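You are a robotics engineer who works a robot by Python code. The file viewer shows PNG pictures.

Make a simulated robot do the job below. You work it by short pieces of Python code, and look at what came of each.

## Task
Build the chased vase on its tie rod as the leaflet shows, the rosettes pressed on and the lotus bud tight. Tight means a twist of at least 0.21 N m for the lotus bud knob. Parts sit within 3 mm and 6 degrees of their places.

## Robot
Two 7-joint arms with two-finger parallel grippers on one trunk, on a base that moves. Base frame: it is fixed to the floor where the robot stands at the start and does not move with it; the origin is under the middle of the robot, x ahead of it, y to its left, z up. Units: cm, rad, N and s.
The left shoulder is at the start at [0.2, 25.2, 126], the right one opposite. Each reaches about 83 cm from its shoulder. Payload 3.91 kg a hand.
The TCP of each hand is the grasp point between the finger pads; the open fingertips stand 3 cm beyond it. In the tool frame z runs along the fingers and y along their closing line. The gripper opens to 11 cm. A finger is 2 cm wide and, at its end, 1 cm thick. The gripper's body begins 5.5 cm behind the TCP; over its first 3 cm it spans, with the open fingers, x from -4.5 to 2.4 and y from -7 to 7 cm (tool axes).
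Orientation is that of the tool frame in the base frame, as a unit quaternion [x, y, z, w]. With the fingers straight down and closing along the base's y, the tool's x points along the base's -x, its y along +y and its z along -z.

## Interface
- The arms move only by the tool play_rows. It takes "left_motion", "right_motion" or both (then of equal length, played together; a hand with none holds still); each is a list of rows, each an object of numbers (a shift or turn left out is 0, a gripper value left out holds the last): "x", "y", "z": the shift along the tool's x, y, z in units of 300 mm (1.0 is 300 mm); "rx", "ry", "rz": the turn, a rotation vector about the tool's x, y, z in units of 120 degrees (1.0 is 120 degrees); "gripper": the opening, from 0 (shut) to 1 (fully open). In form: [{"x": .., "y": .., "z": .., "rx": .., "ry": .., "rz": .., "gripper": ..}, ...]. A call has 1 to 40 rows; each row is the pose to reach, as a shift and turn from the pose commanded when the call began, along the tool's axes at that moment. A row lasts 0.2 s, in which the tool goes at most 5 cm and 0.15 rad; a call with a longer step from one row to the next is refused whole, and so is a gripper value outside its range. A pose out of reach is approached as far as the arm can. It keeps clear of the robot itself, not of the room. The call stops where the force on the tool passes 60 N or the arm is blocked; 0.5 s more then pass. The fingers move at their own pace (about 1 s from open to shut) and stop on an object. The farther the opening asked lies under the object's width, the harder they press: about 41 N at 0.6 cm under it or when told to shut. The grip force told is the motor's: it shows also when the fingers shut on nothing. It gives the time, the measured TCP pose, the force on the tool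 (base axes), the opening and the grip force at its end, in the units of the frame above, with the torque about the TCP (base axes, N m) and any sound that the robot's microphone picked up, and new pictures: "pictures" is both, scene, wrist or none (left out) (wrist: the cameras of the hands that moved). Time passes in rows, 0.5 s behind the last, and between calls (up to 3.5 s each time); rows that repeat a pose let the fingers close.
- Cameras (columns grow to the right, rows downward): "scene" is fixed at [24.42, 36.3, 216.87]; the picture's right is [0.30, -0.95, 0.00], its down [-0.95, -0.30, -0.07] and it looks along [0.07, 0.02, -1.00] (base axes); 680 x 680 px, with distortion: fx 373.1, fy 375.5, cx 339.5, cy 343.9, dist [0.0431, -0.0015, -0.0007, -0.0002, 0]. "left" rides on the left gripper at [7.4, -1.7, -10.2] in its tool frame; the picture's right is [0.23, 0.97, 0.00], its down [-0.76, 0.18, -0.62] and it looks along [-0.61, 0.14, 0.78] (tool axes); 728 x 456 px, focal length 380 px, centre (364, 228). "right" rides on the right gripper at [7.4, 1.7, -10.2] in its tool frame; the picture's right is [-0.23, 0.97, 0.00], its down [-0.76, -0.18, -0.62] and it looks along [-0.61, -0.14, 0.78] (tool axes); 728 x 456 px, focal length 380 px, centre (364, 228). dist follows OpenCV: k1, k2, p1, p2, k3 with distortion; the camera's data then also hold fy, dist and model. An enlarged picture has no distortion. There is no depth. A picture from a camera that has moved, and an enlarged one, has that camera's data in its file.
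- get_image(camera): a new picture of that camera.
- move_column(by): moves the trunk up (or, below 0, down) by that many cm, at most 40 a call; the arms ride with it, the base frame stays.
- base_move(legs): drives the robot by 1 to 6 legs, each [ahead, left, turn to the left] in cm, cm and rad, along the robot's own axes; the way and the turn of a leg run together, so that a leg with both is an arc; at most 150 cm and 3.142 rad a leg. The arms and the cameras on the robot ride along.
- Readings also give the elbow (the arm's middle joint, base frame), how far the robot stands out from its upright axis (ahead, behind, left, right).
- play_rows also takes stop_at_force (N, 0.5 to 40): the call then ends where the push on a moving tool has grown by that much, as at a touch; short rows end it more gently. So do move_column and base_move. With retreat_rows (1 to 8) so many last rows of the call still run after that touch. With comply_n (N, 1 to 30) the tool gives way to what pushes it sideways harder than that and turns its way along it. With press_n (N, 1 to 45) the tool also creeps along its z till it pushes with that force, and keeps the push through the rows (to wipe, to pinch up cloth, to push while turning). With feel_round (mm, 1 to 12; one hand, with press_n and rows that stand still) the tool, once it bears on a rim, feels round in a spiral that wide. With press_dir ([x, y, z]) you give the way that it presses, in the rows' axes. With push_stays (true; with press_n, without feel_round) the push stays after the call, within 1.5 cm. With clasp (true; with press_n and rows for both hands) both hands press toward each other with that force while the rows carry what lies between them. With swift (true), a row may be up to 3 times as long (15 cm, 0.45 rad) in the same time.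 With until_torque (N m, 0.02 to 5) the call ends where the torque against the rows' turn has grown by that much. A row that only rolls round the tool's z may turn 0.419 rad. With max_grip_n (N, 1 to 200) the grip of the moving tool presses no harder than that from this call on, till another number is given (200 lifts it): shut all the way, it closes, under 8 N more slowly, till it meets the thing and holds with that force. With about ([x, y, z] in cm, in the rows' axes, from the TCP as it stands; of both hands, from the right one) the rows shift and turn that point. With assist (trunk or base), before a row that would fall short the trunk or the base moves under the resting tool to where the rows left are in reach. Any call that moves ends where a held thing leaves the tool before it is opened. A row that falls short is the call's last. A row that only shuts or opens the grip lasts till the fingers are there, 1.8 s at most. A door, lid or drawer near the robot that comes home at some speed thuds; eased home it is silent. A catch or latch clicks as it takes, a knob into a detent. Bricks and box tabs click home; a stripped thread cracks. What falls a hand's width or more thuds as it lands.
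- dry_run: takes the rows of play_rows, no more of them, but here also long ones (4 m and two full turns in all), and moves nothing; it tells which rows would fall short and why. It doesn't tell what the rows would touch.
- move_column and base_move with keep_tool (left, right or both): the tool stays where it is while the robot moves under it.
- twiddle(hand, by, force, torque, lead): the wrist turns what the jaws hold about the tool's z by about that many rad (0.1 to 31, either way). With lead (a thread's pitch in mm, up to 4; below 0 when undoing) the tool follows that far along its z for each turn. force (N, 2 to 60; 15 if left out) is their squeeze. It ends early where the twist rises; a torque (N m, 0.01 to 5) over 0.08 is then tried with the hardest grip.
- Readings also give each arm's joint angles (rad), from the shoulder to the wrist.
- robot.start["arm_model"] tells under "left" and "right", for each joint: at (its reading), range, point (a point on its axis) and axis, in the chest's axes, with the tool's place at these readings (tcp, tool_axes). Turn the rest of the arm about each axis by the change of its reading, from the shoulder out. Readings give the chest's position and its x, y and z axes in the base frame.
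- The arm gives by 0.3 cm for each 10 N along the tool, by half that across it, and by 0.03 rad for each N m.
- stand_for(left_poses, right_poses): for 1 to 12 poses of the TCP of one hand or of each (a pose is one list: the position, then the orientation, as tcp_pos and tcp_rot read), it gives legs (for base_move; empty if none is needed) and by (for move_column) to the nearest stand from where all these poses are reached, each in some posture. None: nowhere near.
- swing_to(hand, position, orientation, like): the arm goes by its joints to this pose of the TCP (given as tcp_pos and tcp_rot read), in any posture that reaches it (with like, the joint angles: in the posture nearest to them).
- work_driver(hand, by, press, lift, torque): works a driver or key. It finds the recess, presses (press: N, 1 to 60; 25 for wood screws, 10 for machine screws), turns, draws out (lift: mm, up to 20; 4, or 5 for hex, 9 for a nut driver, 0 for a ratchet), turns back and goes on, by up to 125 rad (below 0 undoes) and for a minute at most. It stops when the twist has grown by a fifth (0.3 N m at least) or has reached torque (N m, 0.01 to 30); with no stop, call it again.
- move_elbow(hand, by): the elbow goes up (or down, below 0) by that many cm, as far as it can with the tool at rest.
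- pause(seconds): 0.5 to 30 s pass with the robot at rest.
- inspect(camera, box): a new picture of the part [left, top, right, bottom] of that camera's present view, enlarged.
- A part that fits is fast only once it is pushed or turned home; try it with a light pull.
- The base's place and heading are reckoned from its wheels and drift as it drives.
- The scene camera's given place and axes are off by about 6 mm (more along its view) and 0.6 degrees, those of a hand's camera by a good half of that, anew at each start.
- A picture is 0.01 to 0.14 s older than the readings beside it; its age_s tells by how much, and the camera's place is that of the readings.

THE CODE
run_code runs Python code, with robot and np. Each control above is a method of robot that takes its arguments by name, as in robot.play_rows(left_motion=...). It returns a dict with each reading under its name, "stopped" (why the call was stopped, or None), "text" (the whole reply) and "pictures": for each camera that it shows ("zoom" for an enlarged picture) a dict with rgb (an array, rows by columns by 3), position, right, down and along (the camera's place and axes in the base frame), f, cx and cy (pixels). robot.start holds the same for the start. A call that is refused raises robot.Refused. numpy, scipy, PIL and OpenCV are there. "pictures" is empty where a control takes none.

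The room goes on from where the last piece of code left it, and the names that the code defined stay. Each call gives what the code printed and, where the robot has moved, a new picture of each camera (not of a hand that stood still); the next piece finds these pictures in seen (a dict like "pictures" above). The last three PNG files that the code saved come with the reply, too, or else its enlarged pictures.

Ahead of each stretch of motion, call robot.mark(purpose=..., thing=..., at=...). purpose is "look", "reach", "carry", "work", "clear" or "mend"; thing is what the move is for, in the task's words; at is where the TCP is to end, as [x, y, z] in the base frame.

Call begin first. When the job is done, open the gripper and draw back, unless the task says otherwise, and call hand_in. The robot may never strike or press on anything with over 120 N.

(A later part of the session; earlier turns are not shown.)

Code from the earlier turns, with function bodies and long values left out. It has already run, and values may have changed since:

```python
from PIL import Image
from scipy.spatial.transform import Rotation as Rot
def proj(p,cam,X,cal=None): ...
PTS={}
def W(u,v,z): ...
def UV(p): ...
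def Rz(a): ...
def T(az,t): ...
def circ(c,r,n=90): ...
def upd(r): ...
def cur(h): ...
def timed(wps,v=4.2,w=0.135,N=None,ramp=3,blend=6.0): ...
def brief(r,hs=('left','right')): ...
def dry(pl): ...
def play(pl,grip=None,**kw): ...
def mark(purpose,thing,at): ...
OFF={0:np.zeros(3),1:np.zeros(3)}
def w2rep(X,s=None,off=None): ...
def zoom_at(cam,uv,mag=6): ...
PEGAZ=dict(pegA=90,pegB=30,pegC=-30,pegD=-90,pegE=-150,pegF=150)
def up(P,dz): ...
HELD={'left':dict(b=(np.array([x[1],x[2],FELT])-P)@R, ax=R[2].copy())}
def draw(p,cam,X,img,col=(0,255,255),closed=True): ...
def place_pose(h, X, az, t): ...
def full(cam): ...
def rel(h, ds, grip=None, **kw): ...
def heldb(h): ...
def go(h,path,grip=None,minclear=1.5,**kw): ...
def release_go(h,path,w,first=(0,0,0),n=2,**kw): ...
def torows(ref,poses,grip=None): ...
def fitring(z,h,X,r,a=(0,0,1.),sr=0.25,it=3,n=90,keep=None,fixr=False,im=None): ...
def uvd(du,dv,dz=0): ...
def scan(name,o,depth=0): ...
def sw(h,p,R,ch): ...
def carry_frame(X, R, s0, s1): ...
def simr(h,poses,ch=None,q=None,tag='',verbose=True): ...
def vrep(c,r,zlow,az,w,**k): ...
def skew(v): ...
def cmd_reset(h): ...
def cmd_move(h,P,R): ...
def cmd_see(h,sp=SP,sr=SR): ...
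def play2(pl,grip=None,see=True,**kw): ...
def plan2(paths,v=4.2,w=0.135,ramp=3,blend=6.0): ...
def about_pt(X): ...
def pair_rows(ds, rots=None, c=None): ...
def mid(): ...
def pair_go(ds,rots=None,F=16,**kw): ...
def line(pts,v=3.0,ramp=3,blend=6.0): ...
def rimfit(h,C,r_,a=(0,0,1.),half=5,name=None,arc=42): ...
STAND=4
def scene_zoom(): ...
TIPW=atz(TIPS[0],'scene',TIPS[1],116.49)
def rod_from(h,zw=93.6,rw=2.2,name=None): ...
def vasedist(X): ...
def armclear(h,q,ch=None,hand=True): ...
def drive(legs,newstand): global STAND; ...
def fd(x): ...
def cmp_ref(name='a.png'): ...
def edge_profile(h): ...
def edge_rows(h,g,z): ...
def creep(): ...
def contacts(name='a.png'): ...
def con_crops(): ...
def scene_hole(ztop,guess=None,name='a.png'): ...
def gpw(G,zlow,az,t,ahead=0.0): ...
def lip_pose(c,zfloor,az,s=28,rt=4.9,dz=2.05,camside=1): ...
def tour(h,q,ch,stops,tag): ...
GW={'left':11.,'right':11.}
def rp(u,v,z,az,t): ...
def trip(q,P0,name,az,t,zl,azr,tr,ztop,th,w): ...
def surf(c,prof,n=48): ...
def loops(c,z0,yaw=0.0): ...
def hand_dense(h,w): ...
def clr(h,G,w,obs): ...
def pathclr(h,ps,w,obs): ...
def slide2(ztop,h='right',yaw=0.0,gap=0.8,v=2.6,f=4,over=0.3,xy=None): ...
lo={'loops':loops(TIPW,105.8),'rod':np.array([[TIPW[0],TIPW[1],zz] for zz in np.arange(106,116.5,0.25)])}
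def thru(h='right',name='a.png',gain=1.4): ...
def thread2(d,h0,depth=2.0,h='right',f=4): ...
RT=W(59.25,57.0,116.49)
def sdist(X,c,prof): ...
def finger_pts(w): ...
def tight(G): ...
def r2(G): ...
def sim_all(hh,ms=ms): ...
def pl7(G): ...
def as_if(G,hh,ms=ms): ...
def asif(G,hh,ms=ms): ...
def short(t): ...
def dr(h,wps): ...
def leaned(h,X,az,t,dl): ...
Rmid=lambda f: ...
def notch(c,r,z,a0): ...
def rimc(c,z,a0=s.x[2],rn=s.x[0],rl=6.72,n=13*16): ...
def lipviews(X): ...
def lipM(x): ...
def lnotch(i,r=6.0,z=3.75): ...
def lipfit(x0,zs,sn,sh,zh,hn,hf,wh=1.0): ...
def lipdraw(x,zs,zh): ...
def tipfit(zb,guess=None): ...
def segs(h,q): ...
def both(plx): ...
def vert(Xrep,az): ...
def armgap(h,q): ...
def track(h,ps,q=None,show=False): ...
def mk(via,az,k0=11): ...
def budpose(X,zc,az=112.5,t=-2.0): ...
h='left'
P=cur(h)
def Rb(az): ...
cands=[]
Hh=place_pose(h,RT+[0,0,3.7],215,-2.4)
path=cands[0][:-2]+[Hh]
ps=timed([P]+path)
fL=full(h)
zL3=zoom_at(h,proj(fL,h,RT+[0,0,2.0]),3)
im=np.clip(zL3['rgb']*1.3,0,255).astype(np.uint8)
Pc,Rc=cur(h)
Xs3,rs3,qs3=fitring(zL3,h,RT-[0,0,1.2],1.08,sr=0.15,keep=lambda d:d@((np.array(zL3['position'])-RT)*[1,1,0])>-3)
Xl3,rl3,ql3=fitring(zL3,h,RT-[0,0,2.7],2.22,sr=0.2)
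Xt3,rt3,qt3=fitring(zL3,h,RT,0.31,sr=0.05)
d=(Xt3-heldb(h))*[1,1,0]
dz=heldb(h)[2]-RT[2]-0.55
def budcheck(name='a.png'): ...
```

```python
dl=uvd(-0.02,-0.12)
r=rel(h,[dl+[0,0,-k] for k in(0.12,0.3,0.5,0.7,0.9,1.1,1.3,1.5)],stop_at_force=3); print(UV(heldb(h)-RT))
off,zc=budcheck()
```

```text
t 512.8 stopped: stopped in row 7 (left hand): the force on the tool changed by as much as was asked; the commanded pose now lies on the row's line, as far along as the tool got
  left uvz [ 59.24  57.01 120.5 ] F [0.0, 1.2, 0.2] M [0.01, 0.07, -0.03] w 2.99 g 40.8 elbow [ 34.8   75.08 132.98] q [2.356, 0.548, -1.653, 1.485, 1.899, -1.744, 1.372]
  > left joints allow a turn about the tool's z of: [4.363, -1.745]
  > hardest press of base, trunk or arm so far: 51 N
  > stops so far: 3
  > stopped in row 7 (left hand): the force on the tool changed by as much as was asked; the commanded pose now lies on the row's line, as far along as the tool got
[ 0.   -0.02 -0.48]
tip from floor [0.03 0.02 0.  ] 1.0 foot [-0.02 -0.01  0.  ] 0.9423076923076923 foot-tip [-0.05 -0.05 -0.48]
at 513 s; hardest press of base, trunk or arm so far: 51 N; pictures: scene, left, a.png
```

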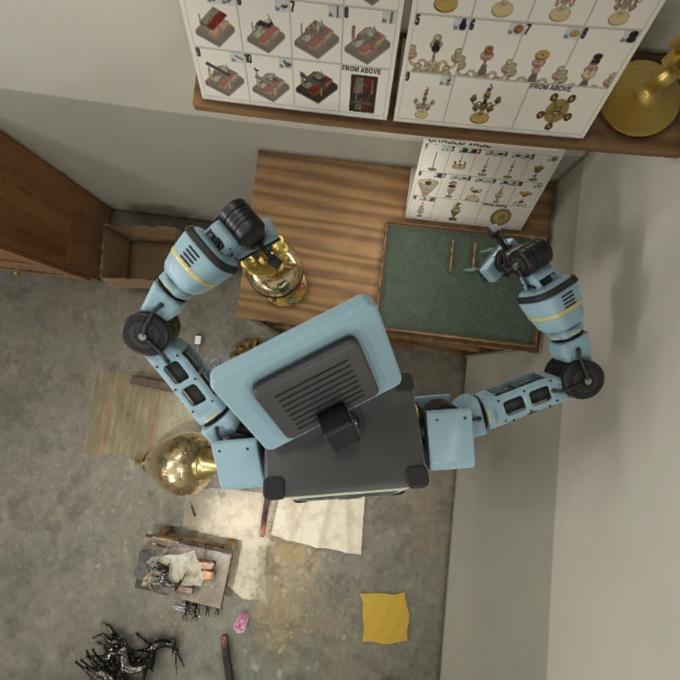

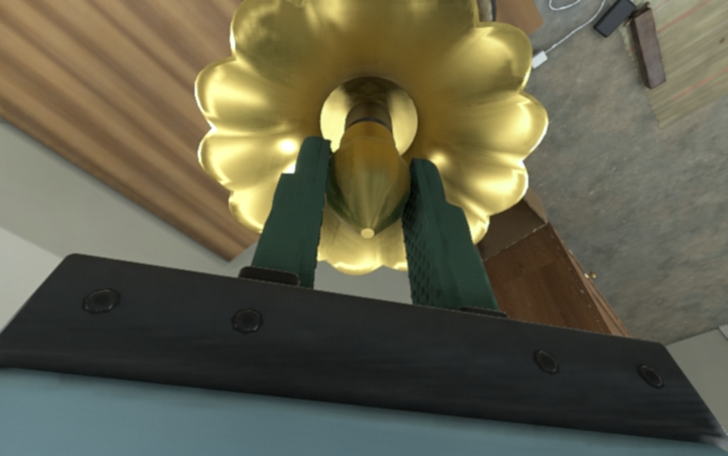

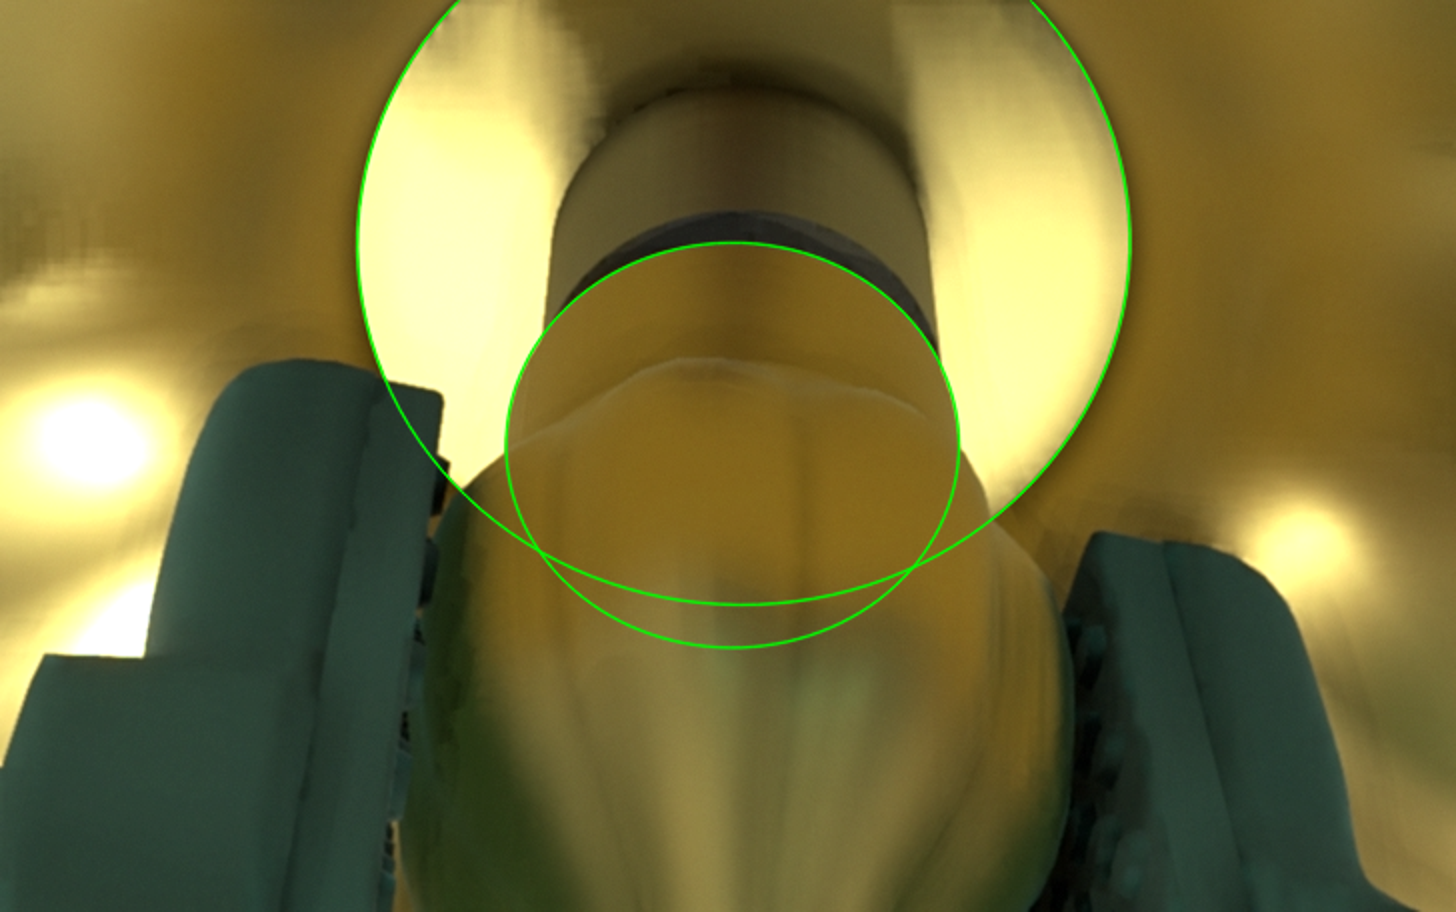

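```python
P=cur(h); a=-HELD[h]['ax']; b=HELD[h]['b']; print(np.degrees(np.arccos((P[1]@HELD[h]['ax'])[2])))
th=np.cumsum([0.07]+[0.145]*24+[0.07]); ps=[]
for t_ in th:
    Rr=Rot.from_rotvec(a*t_).as_matrix(); ps.append((P[0]+P[1]@(b-Rr@b),P[1]@Rr))
d=dry({h:ps}); q=simr(h,ps)
if 'every row' in d['text']:
    mark('work','lotus bud',P[0]-[0,0,0.7])
    r=play({h:ps},press_n=4,until_torque=0.18,pictures='wrist'); print(UV(heldb(h)-RT))
    off,zc=budcheck()
```

```text
0.18637646780258152
every row is in reach
 left R err 0.01 clear 0.5 margin 0.27 q [ 2.42  0.51 -1.77  1.41  2.02 -1.73 -2.31] elbow [ 34.52  73.77 134.27] min v 73.8
t 518.4 stopped: None
  left uvz [ 59.25  57.07 120.41] F [0.3, 0.5, 2.5] M [-0.03, -0.01, 0.08] w 2.99 g 41.2 elbow [ 37.79  73.8  126.76] q [2.089, 0.496, -1.25, 1.415, 1.709, -2.019, -2.22]
  > left joints allow a turn about the tool's z of: [0.698, -5.236]
  > hardest press of base, trunk or arm so far: 51 N
  > stops so far: 3
[ 0.01  0.1  -0.57]
tip from floor [-0.09  0.04  0.  ] 0.8928571428571429 foot [ 0.02 -0.    0.  ] 0.8653846153846154 foot-tip [ 0.11  0.06 -0.57]
at 518 s; hardest press of base, trunk or arm so far: 51 N; pictures: scene, left, a.png
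```

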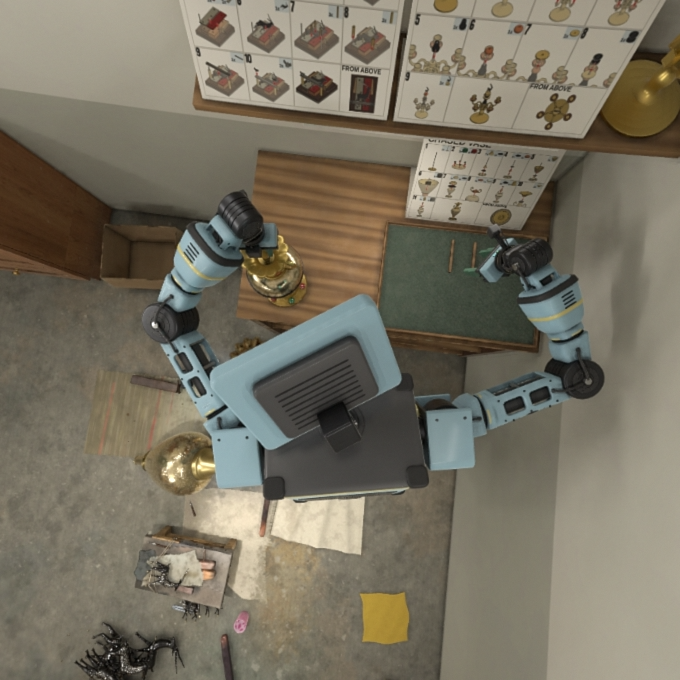

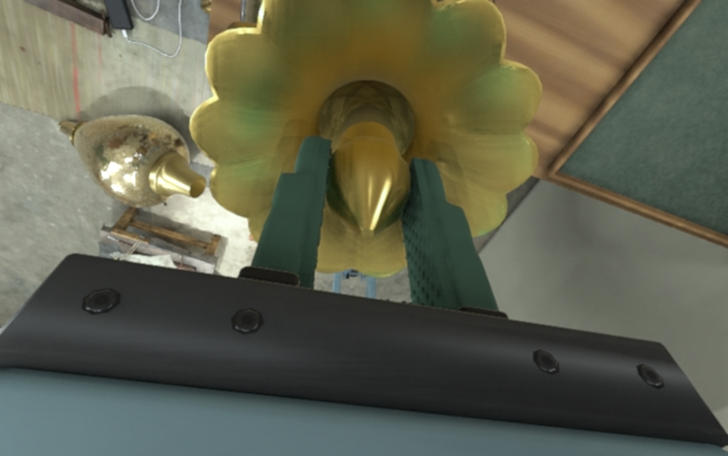

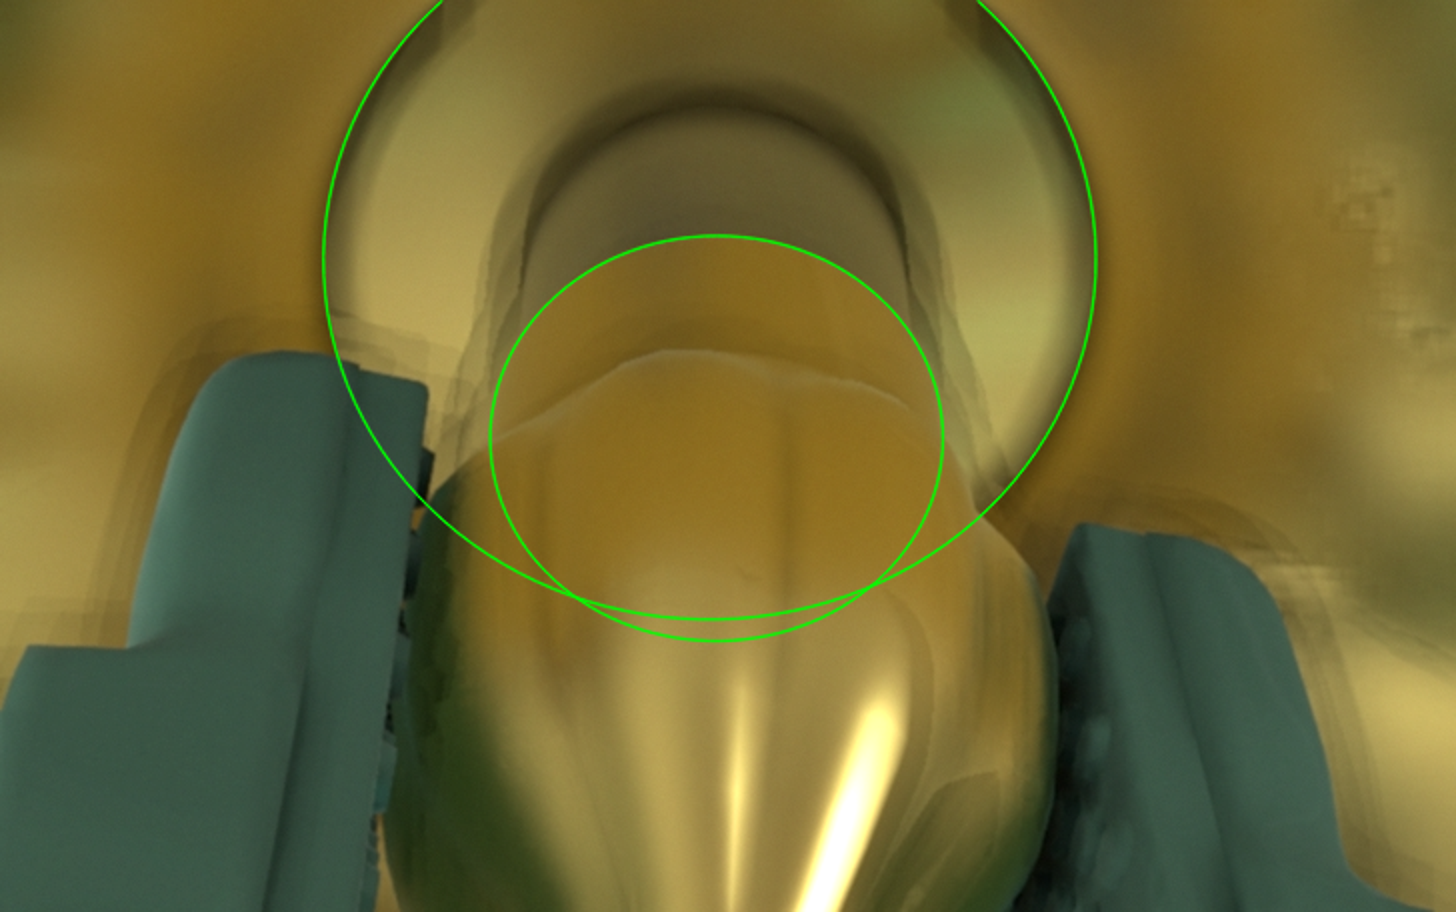

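```python
P=cur(h); k=np.cross([0,0,1.],a); Rs=Rot.from_rotvec(k/np.linalg.norm(k)*np.arcsin(np.linalg.norm(k))).as_matrix()
p1=P[0]+P[1]@(b-a*4.55); R1=P[1]@Rs; print(UV(p1-RT),R1[:,2])
ps=[P,(p1,R1)]+[(p1,R1@Rz(-t_)) for t_ in np.cumsum([0.2]+[0.4]*7+[0.2])]
q=simr(h,ps); rows=torows(P,ps,3.9)
# the rows after the straightening only roll about the tool's z
try:
    print(robot.dry_run(left_motion=rows)['text'])
    r=upd(robot.play_rows(left_motion=rows,pictures='wrist')); brief(r,(h,)); print(UV(cur(h)[0]-RT),cur(h)[1][:,2])
except robot.Refused as e: print('refused',e)
```

```text
[0.01 0.09 3.98] [-0.  0. -1.]
 left R err 0.01 clear 0.5 margin 0.02 q [ 2.53  0.5  -1.94  1.44  2.11 -1.6   0.85] elbow [ 33.09  73.21 136.99] min v 73.2
every row is in reach
t 521.1 stopped: None
  left uvz [ 59.31  56.8  120.31] F [0.7, -0.4, 0.4] M [-0.01, -0.03, 0.0] w 3.86 g 0.0 elbow [ 33.6   73.78 135.47] q [2.473, 0.518, -1.843, 1.454, 2.042, -1.653, 0.892]
  > left joints allow a turn about the tool's z of: [4.014, -2.443]
  > hardest press of base, trunk or arm so far: 51 N
  > stops so far: 3
[ 0.06 -0.2   3.82] [ 0.  0. -1.]
at 521 s; hardest press of base, trunk or arm so far: 51 N; pictures: scene, left
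```

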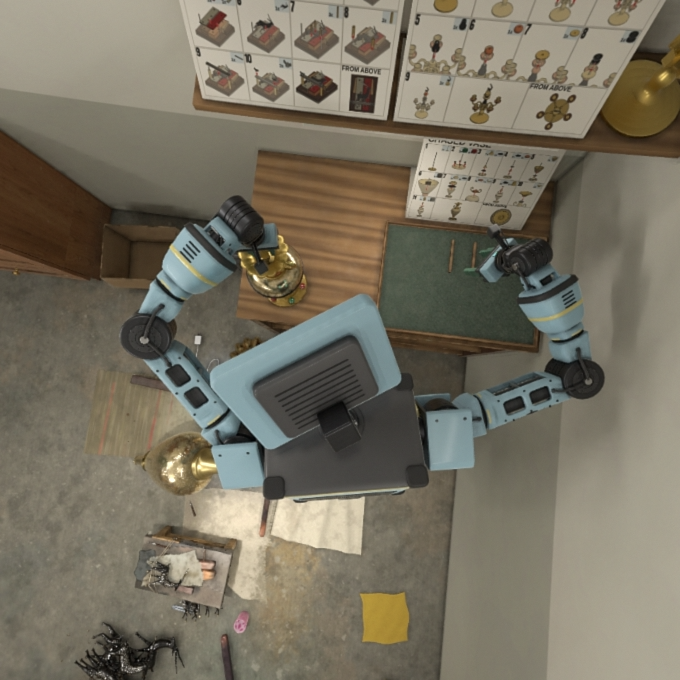

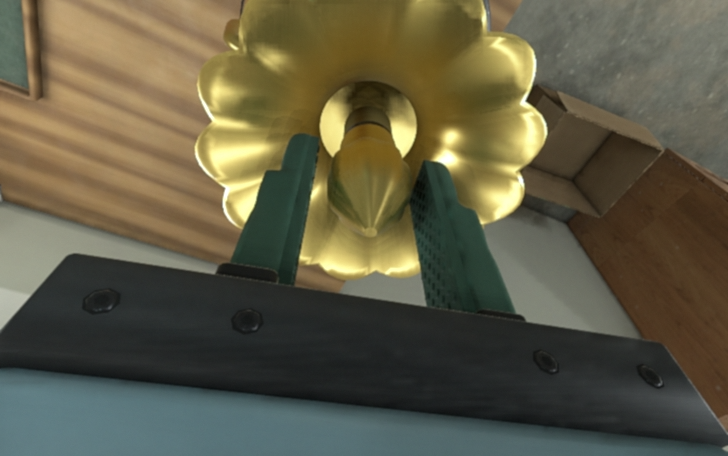

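```python
def budpose_meas(zfoot,name='a.png'):
    P=cur(h); fL=full(h); z=zoom_at(h,proj(fL,h,P[0]+P[1]@[0,0,2.6]),2.5); im=np.clip(z['rgb']*1.5,0,255).astype(np.uint8); tc=(np.array(z['position'])-RT)*[1,1,0]; tc/=np.linalg.norm(tc)
    Xl,rl,ql=fitring(z,h,np.r_[P[0][:2],RT[2]-2.7],rl3,sr=0.3,keep=lambda d:d@tc>-0.2,fixr=True,im=im,n=120)
    Xf,rf,qf=fitring(z,h,np.r_[Xl[:2],zfoot],1.176,sr=0.1,keep=lambda d:d@tc>0.2,fixr=True,im=im,n=120)
    tp=np.r_[Xf[:2],zfoot+5.3]; draw(z,h,circ(tp,0.2),im,(255,0,0))
    Image.fromarray(im).resize((1456,912),Image.BICUBIC).save(name); rod=Xl-(Xl3-Xt3)
    print('rod in tool',((rod-P[0])@P[1]).round(2),ql,'foot in tool',((Xf-P[0])@P[1]).round(2),qf,'rod-TCP uv',UV(rod-P[0]),'foot-TCP',UV(Xf-P[0])); return z,rod,Xf
zc,rod,Xf=budpose_meas(RT[2]-0.6)
```

```text
rod in tool [0.05 0.03 3.82] 0.9803921568627451 foot in tool [0.12 0.03 4.42] 0.8846153846153846 rod-TCP uv [-0.04  0.02 -3.82] foot-TCP [-0.1   0.02 -4.42]
at 521 s; hardest press of base, trunk or arm so far: 51 N; pictures: a.png
```

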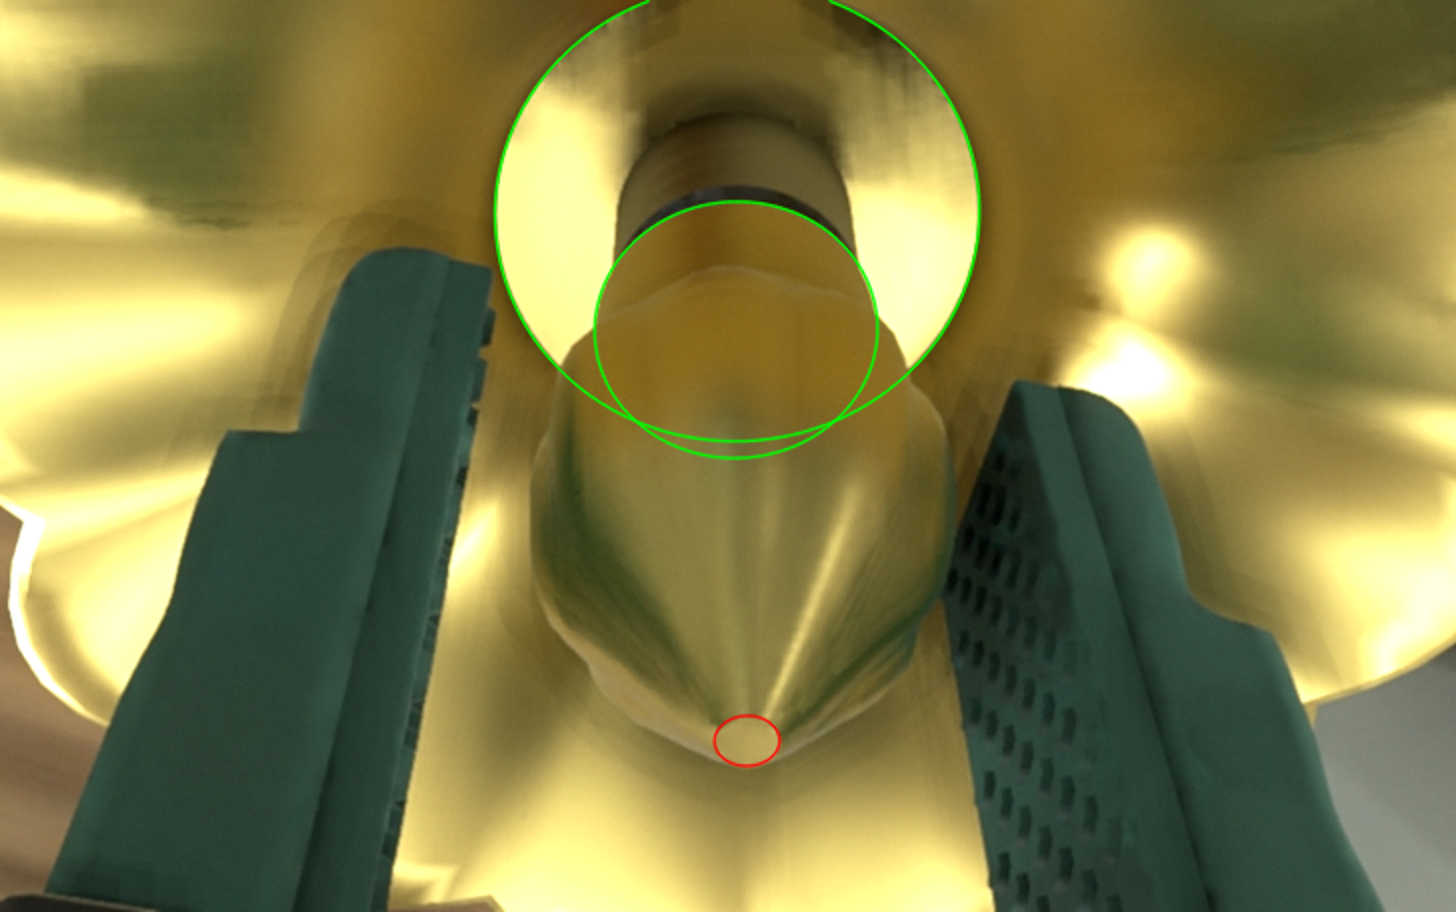

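```python
mark('work','lotus bud',cur(h)[0]-[0,0,0.55])
r=upd(robot.twiddle(hand='left',by=31,force=15,torque=0.3,lead=1.25)); print(r['text']); print(UV(cur(h)[0]-RT))
zc,rod,Xf=budpose_meas(cur(h)[0][2]-4.42)
```

```text
time: 583.4
left_tcp_pos: [47.78, 67.0, 120.03]
left_tcp_rot: [0.998, -0.064, 0.005, 0.004]
left_ft_force: [1.1, -0.2, 0.7]
left_mean force: [-0.11, -0.05, -0.23]
left_moment: [0.0, -0.03, 0.03]
left_gripper_width: 4.76
left_grasp_force: 0.1
left_joint angles: [2.058, 0.513, -1.203, 1.468, 1.665, -2.009, -2.665]
left_elbow: [23.31, 80.11, 125.55]
right_tcp_pos: [65.7, 9.37, 110.0]
right_tcp_rot: [0.822, 0.542, 0.144, -0.097]
right_ft_force: [0.0, -0.2, 0.3]
right_mean force: [-0.08, -0.04, -0.04]
right_moment: [0.01, 0.0, 0.02]
right_gripper_width: 5.98
right_grasp_force: 0.0
right_joint angles: [2.07, 1.391, -1.513, 1.824, -1.374, 1.44, -0.326]
right_elbow: [40.83, -16.84, 121.54]
trunk travel left (down, up): [-45.7, 5.7]
robot x, y, heading: [6.33, 30.85, 0.395]
stands out: [61.4, 28.0, 46.9, 63.8]
chest position: [9.02, 31.88, 120.72]
chest axes: [[0.8697, 0.3629, -0.3346], [-0.3851, 0.9229, 0.0], [0.3088, 0.1288, 0.9423]]
hardest press of base, trunk or arm so far: 51 N
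stops so far: 3
fingers rolled: 19.373
strokes: 7
[0.04 0.07 3.54]
rod in tool [-0.02  0.03  3.54] 0.8970588235294118 foot in tool [ 0.1  -0.05  4.42] 0.9230769230769231 rod-TCP uv [-0.   -0.06 -3.54] foot-TCP [ 0.15 -0.03 -4.42]
at 583 s; hardest press of base, trunk or arm so far: 51 N; pictures: scene, left, a.png
```

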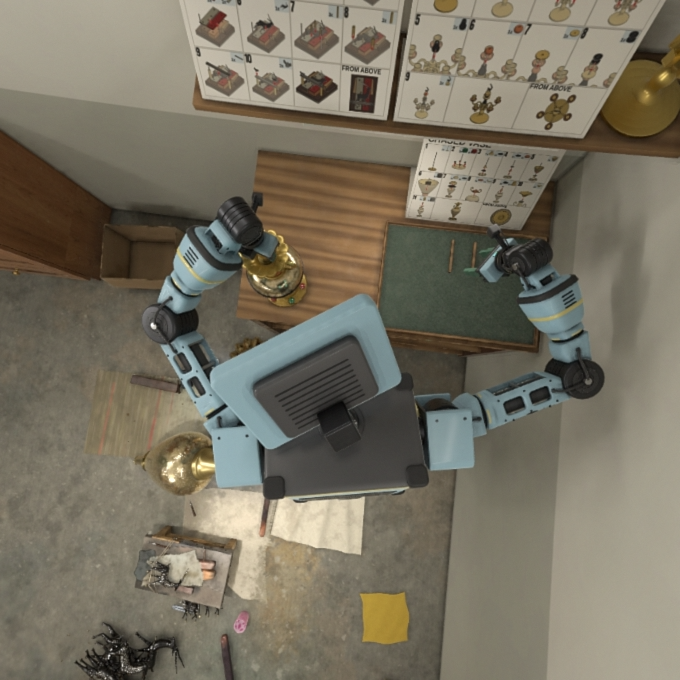

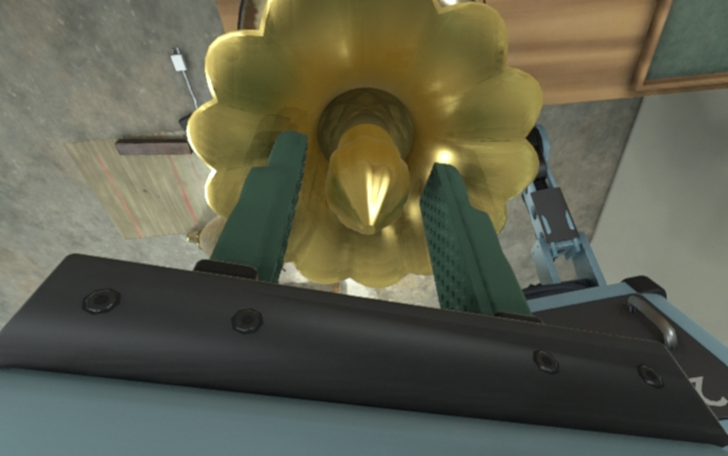

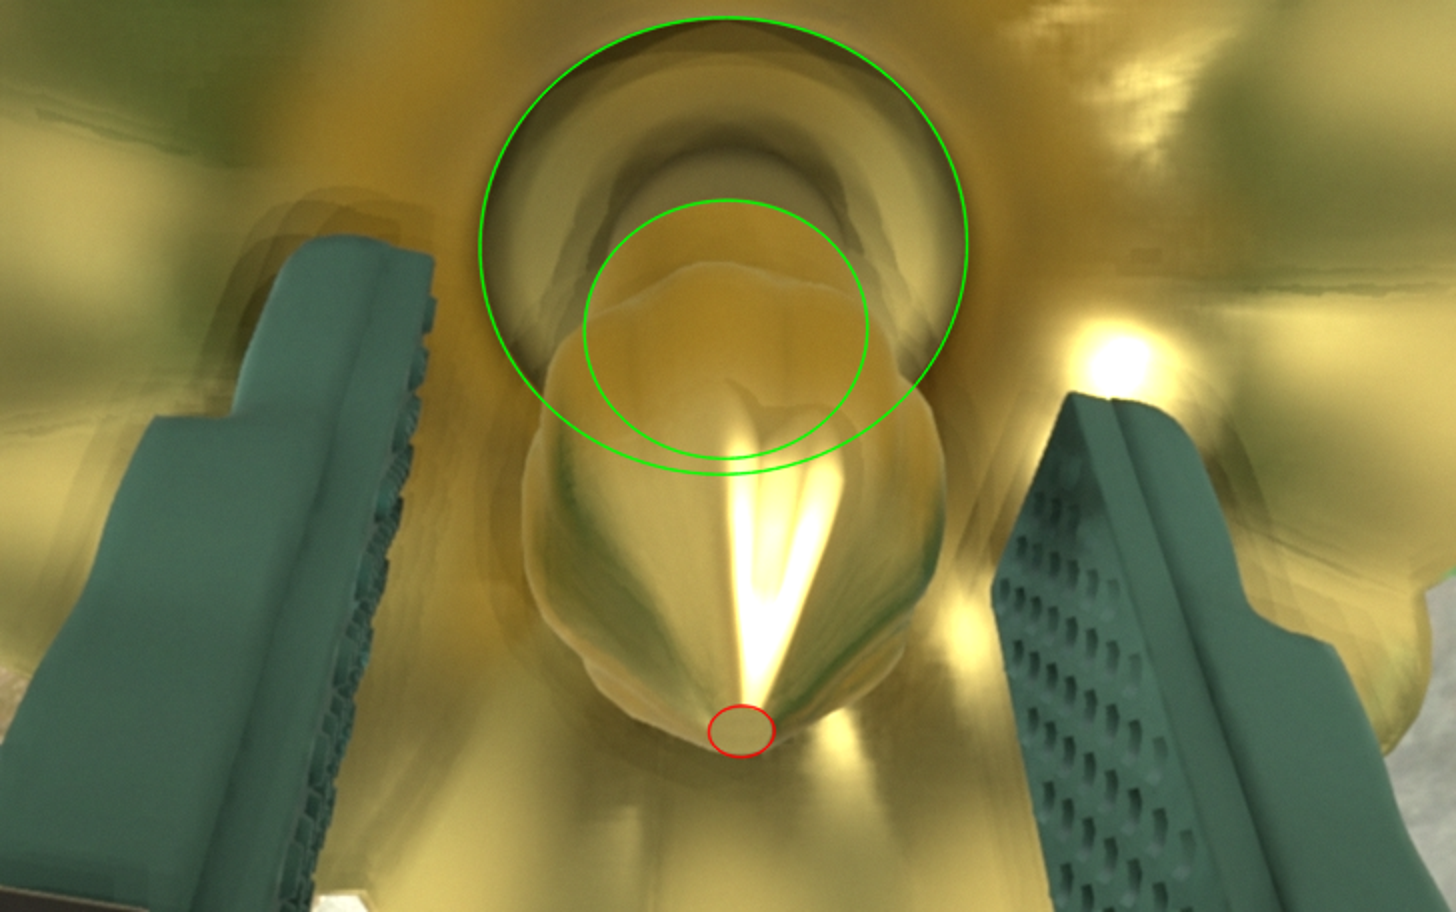

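```python
print(r['stopped'])
r=upd(robot.twiddle(hand='left',by=20,force=15,torque=0.3,lead=1.25)); print(r['stopped']); brief(r,(h,)); print(UV(cur(h)[0]-RT))
zc,rod,Xf=budpose_meas(cur(h)[0][2]-4.42)
```

```text
None
the twist at the wrist rose to the torque asked for
t 608.1 stopped: the twist at the wrist rose to the torque asked for
  left uvz [ 59.35  57.1  120.02] F [0.8, -0.3, 0.1] M [0.02, -0.03, 0.05] w 4.69 g 0.0 elbow [ 37.91  74.25 125.01] q [2.035, 0.506, -1.166, 1.464, 1.642, -2.03, -1.426]
  > hardest press of base, trunk or arm so far: 51 N
  > stops so far: 3
  > fingers rolled: 1.902
  > strokes: 3
  > stopped: the twist at the wrist rose to the torque asked for
[0.1  0.1  3.53]
rod in tool [-0.09 -0.03  3.53] 0.7121212121212122 foot in tool [-0.18 -0.11  4.42] 0.2692307692307692 rod-TCP uv [-0.06 -0.11 -3.53] foot-TCP [-0.18 -0.13 -4.42]
at 608 s; hardest press of base, trunk or arm so far: 51 N; pictures: scene, left, a.png
```

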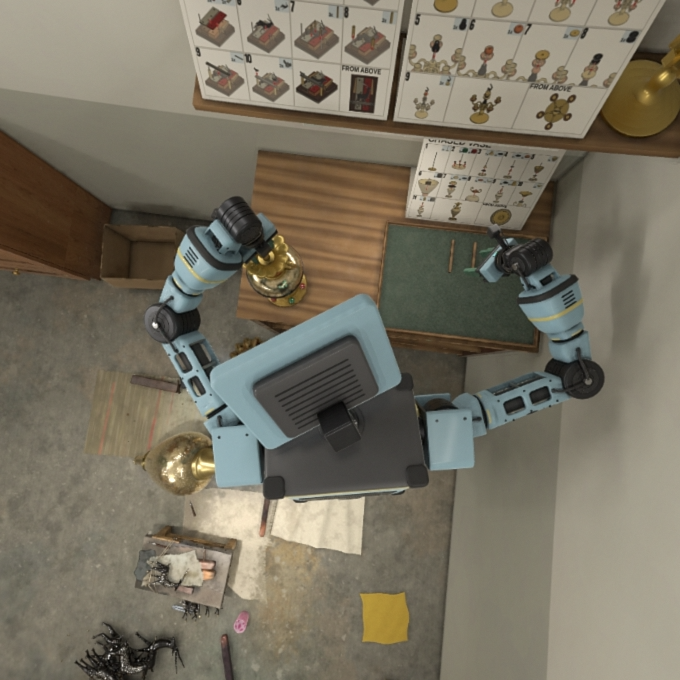

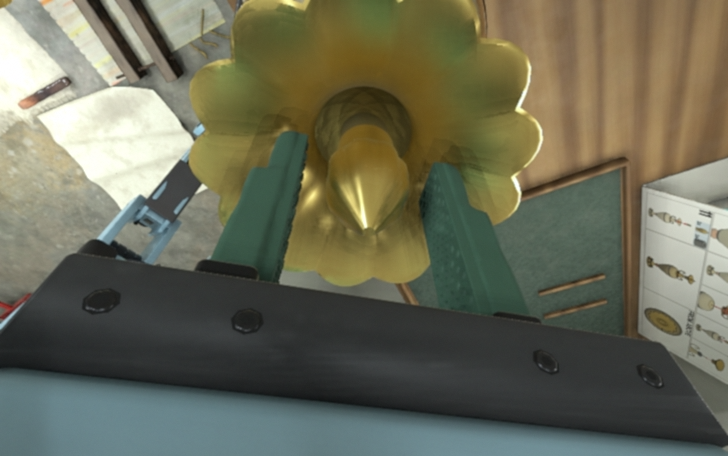

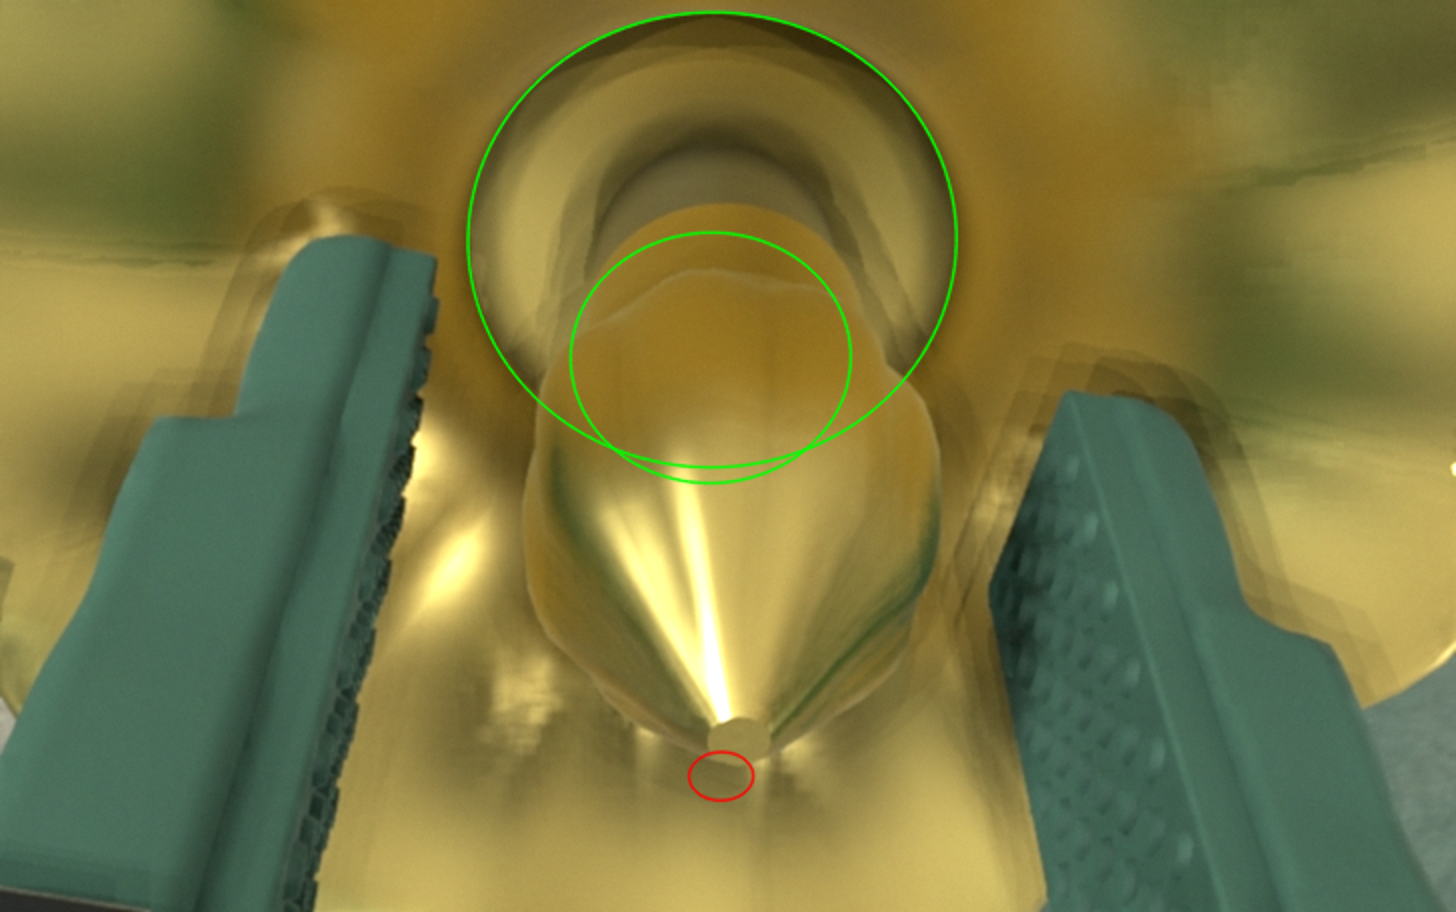

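```python
u120=np.radians(120)
rows=[dict(x=-0.05/30,y=-0.03/30,gripper=0.0)]*2+[dict(x=-0.05/30,y=-0.03/30,rz=float(k/u120),gripper=0.0) for k in np.arange(1,9)*0.015]
rows+= [rows[-1]]*2
mark('work','lotus bud',cur(h)[0])
r=upd(robot.play_rows(left_motion=rows,until_torque=0.3,pictures='wrist')); brief(r,(h,))
zs=scene_zoom(); im=zs['rgb'].copy()
for k in PEGAZ: draw(zs,'scene',circ(PTS[k]+[0,0,0.7],0.9),im,(0,255,255))
L=loops(TIPW,105.9); draw(zs,'scene',L[:48],im,(255,0,0),closed=False); draw(zs,'scene',L[48:],im,(255,0,0),closed=False); draw(zs,'scene',rimc(TIPW,117.1,a0=0),im,(255,0,0))
Image.fromarray(im[160:680,140:660]).resize((1040,1040),Image.BICUBIC).save('a.png')
```

```text
t 610.0 stopped: stopped in row 5 (left hand): the torque grew by the amount asked; the commanded pose is now the measured one
  left uvz [ 59.34  57.08 119.98] F [-0.2, -0.5, -0.5] M [0.0, -0.04, -0.08] w 2.98 g 40.8 elbow [ 37.21  74.9  126.29] q [2.089, 0.524, -1.257, 1.464, 1.698, -1.974, -1.449]
  > left joints allow a turn about the tool's z of: [1.571, -4.538]
  > hardest press of base, trunk or arm so far: 51 N
  > stops so far: 3
  > stopped in row 5 (left hand): the torque grew by the amount asked; the commanded pose is now the measured one
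at 610 s; hardest press of base, trunk or arm so far: 51 N; pictures: scene, left, a.png
```

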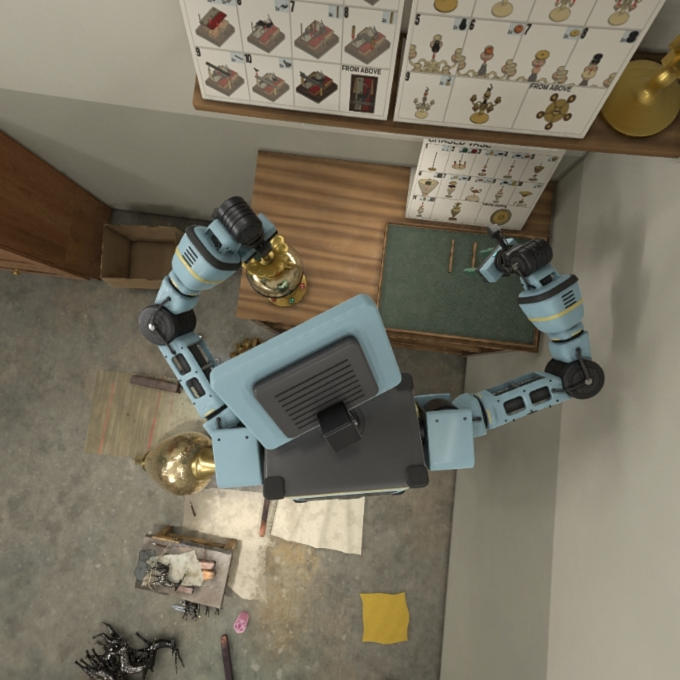

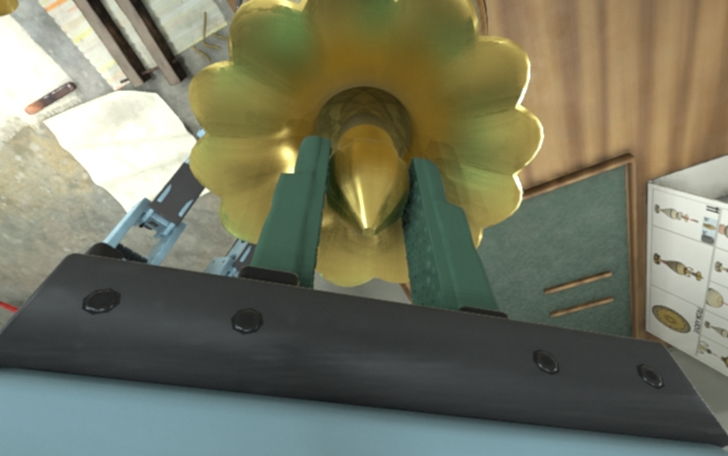

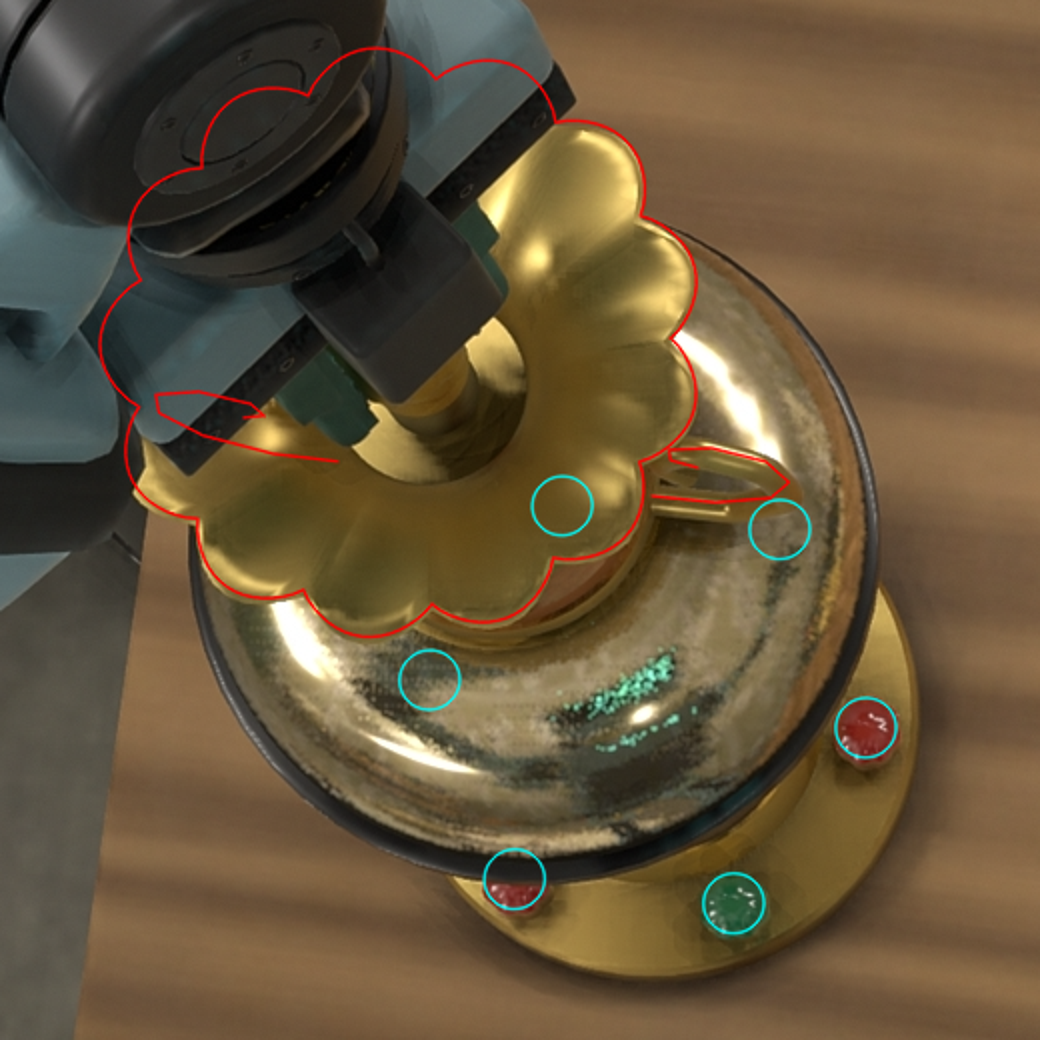

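```python
P=cur(h); print(UV(P[1][:,0]))
lo['bud']=surf(TIPW,[(115.3,1.2),(116.3,1.2),(117.6,1.6),(118.4,1.55),(120.6,0.2)])
Re=Rz(-OFF[STAND][2])@T(60,8)
path=[up(P,4.5),(P[0]+uvd(-8,-1,7.5),Re),(w2rep(W(36,61,124)),Re)]
GW[h]=7; ps=release_go(h,path,7.0,n=2); track(h,ps); print([pathclr(h,[p],6.0,lo) for p in ps[1:9]])
mark('clear','lotus bud',path[-1][0])
r=play({h:ps},{h:[7.0]*6+[11.0]*(len(ps)-6)},pictures='both')
zs=scene_zoom(); im=zs['rgb'].copy(); Image.fromarray(im[160:680,140:660]).resize((1040,1040),Image.BICUBIC).save('a.png')
fs=full('scene'); z2=zoom_at('scene',proj(fs,'scene',TIPW),24); im=z2['rgb'].copy()
for zz,rr,col in((113.75,1.1,(0,255,255)),(115.28,1.176,(0,255,0)),(120.58,0.2,(255,0,0))): draw(z2,'scene',circ(TIPW*[1,1,0]+[0,0,zz],rr),im,col)
Image.fromarray(im).save('b.png')
```

```text
[ 0.61  0.79 -0.01]
 left err 0.01 clear 0.1 end 13.6 margin 0.0 q [ 2.43  1.04 -1.28  2.27  2.17 -2.01 -0.93] elbow [ 21.66  84.75 130.44] min v 74.1 min z 1000000000.0
every row is in reach
  min gaps drum/fore/hand [16.  11.8  0.1] at elbow [ 36.9  75.  127.2] margin 0.07
[{'loops': 6.91, 'rod': 2.97, 'lip': 1.08, 'bud': 1.3}, {'loops': 7.51, 'rod': 3.2, 'lip': 1.71, 'bud': 1.28}, {'loops': 9.42, 'rod': 4.56, 'lip': 3.67, 'bud': 1.88}, {'loops': 11.52, 'rod': 6.17, 'lip': 5.33, 'bud': 2.07}, {'loops': 13.19, 'rod': 7.85, 'lip': 6.91, 'bud': 3.85}, {'loops': 14.98, 'rod': 9.83, 'lip': 6.78, 'bud': 6.8}, {'loops': 16.7, 'rod': 12.3, 'lip': 7.18, 'bud': 9.83}, {'loops': 18.4, 'rod': 15.39, 'lip': 9.16, 'bud': 13.17}]
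t 613.3 stopped: None
  left uvz [ 35.33  61.34 124.12] F [-0.4, 0.2, -0.8] M [-0.01, 0.0, 0.0] w 11.0 g 0.3 elbow [ 19.57  84.32 133.06] q [2.655, 1.045, -1.517, 2.267, 2.197, -1.913, -0.988]
  > left joints allow a turn about the tool's z of: [2.094, -4.014]
  > hardest press of base, trunk or arm so far: 51 N
  > stops so far: 3
at 613 s; hardest press of base, trunk or arm so far: 51 N; pictures: scene, left, a.png, b.png
```

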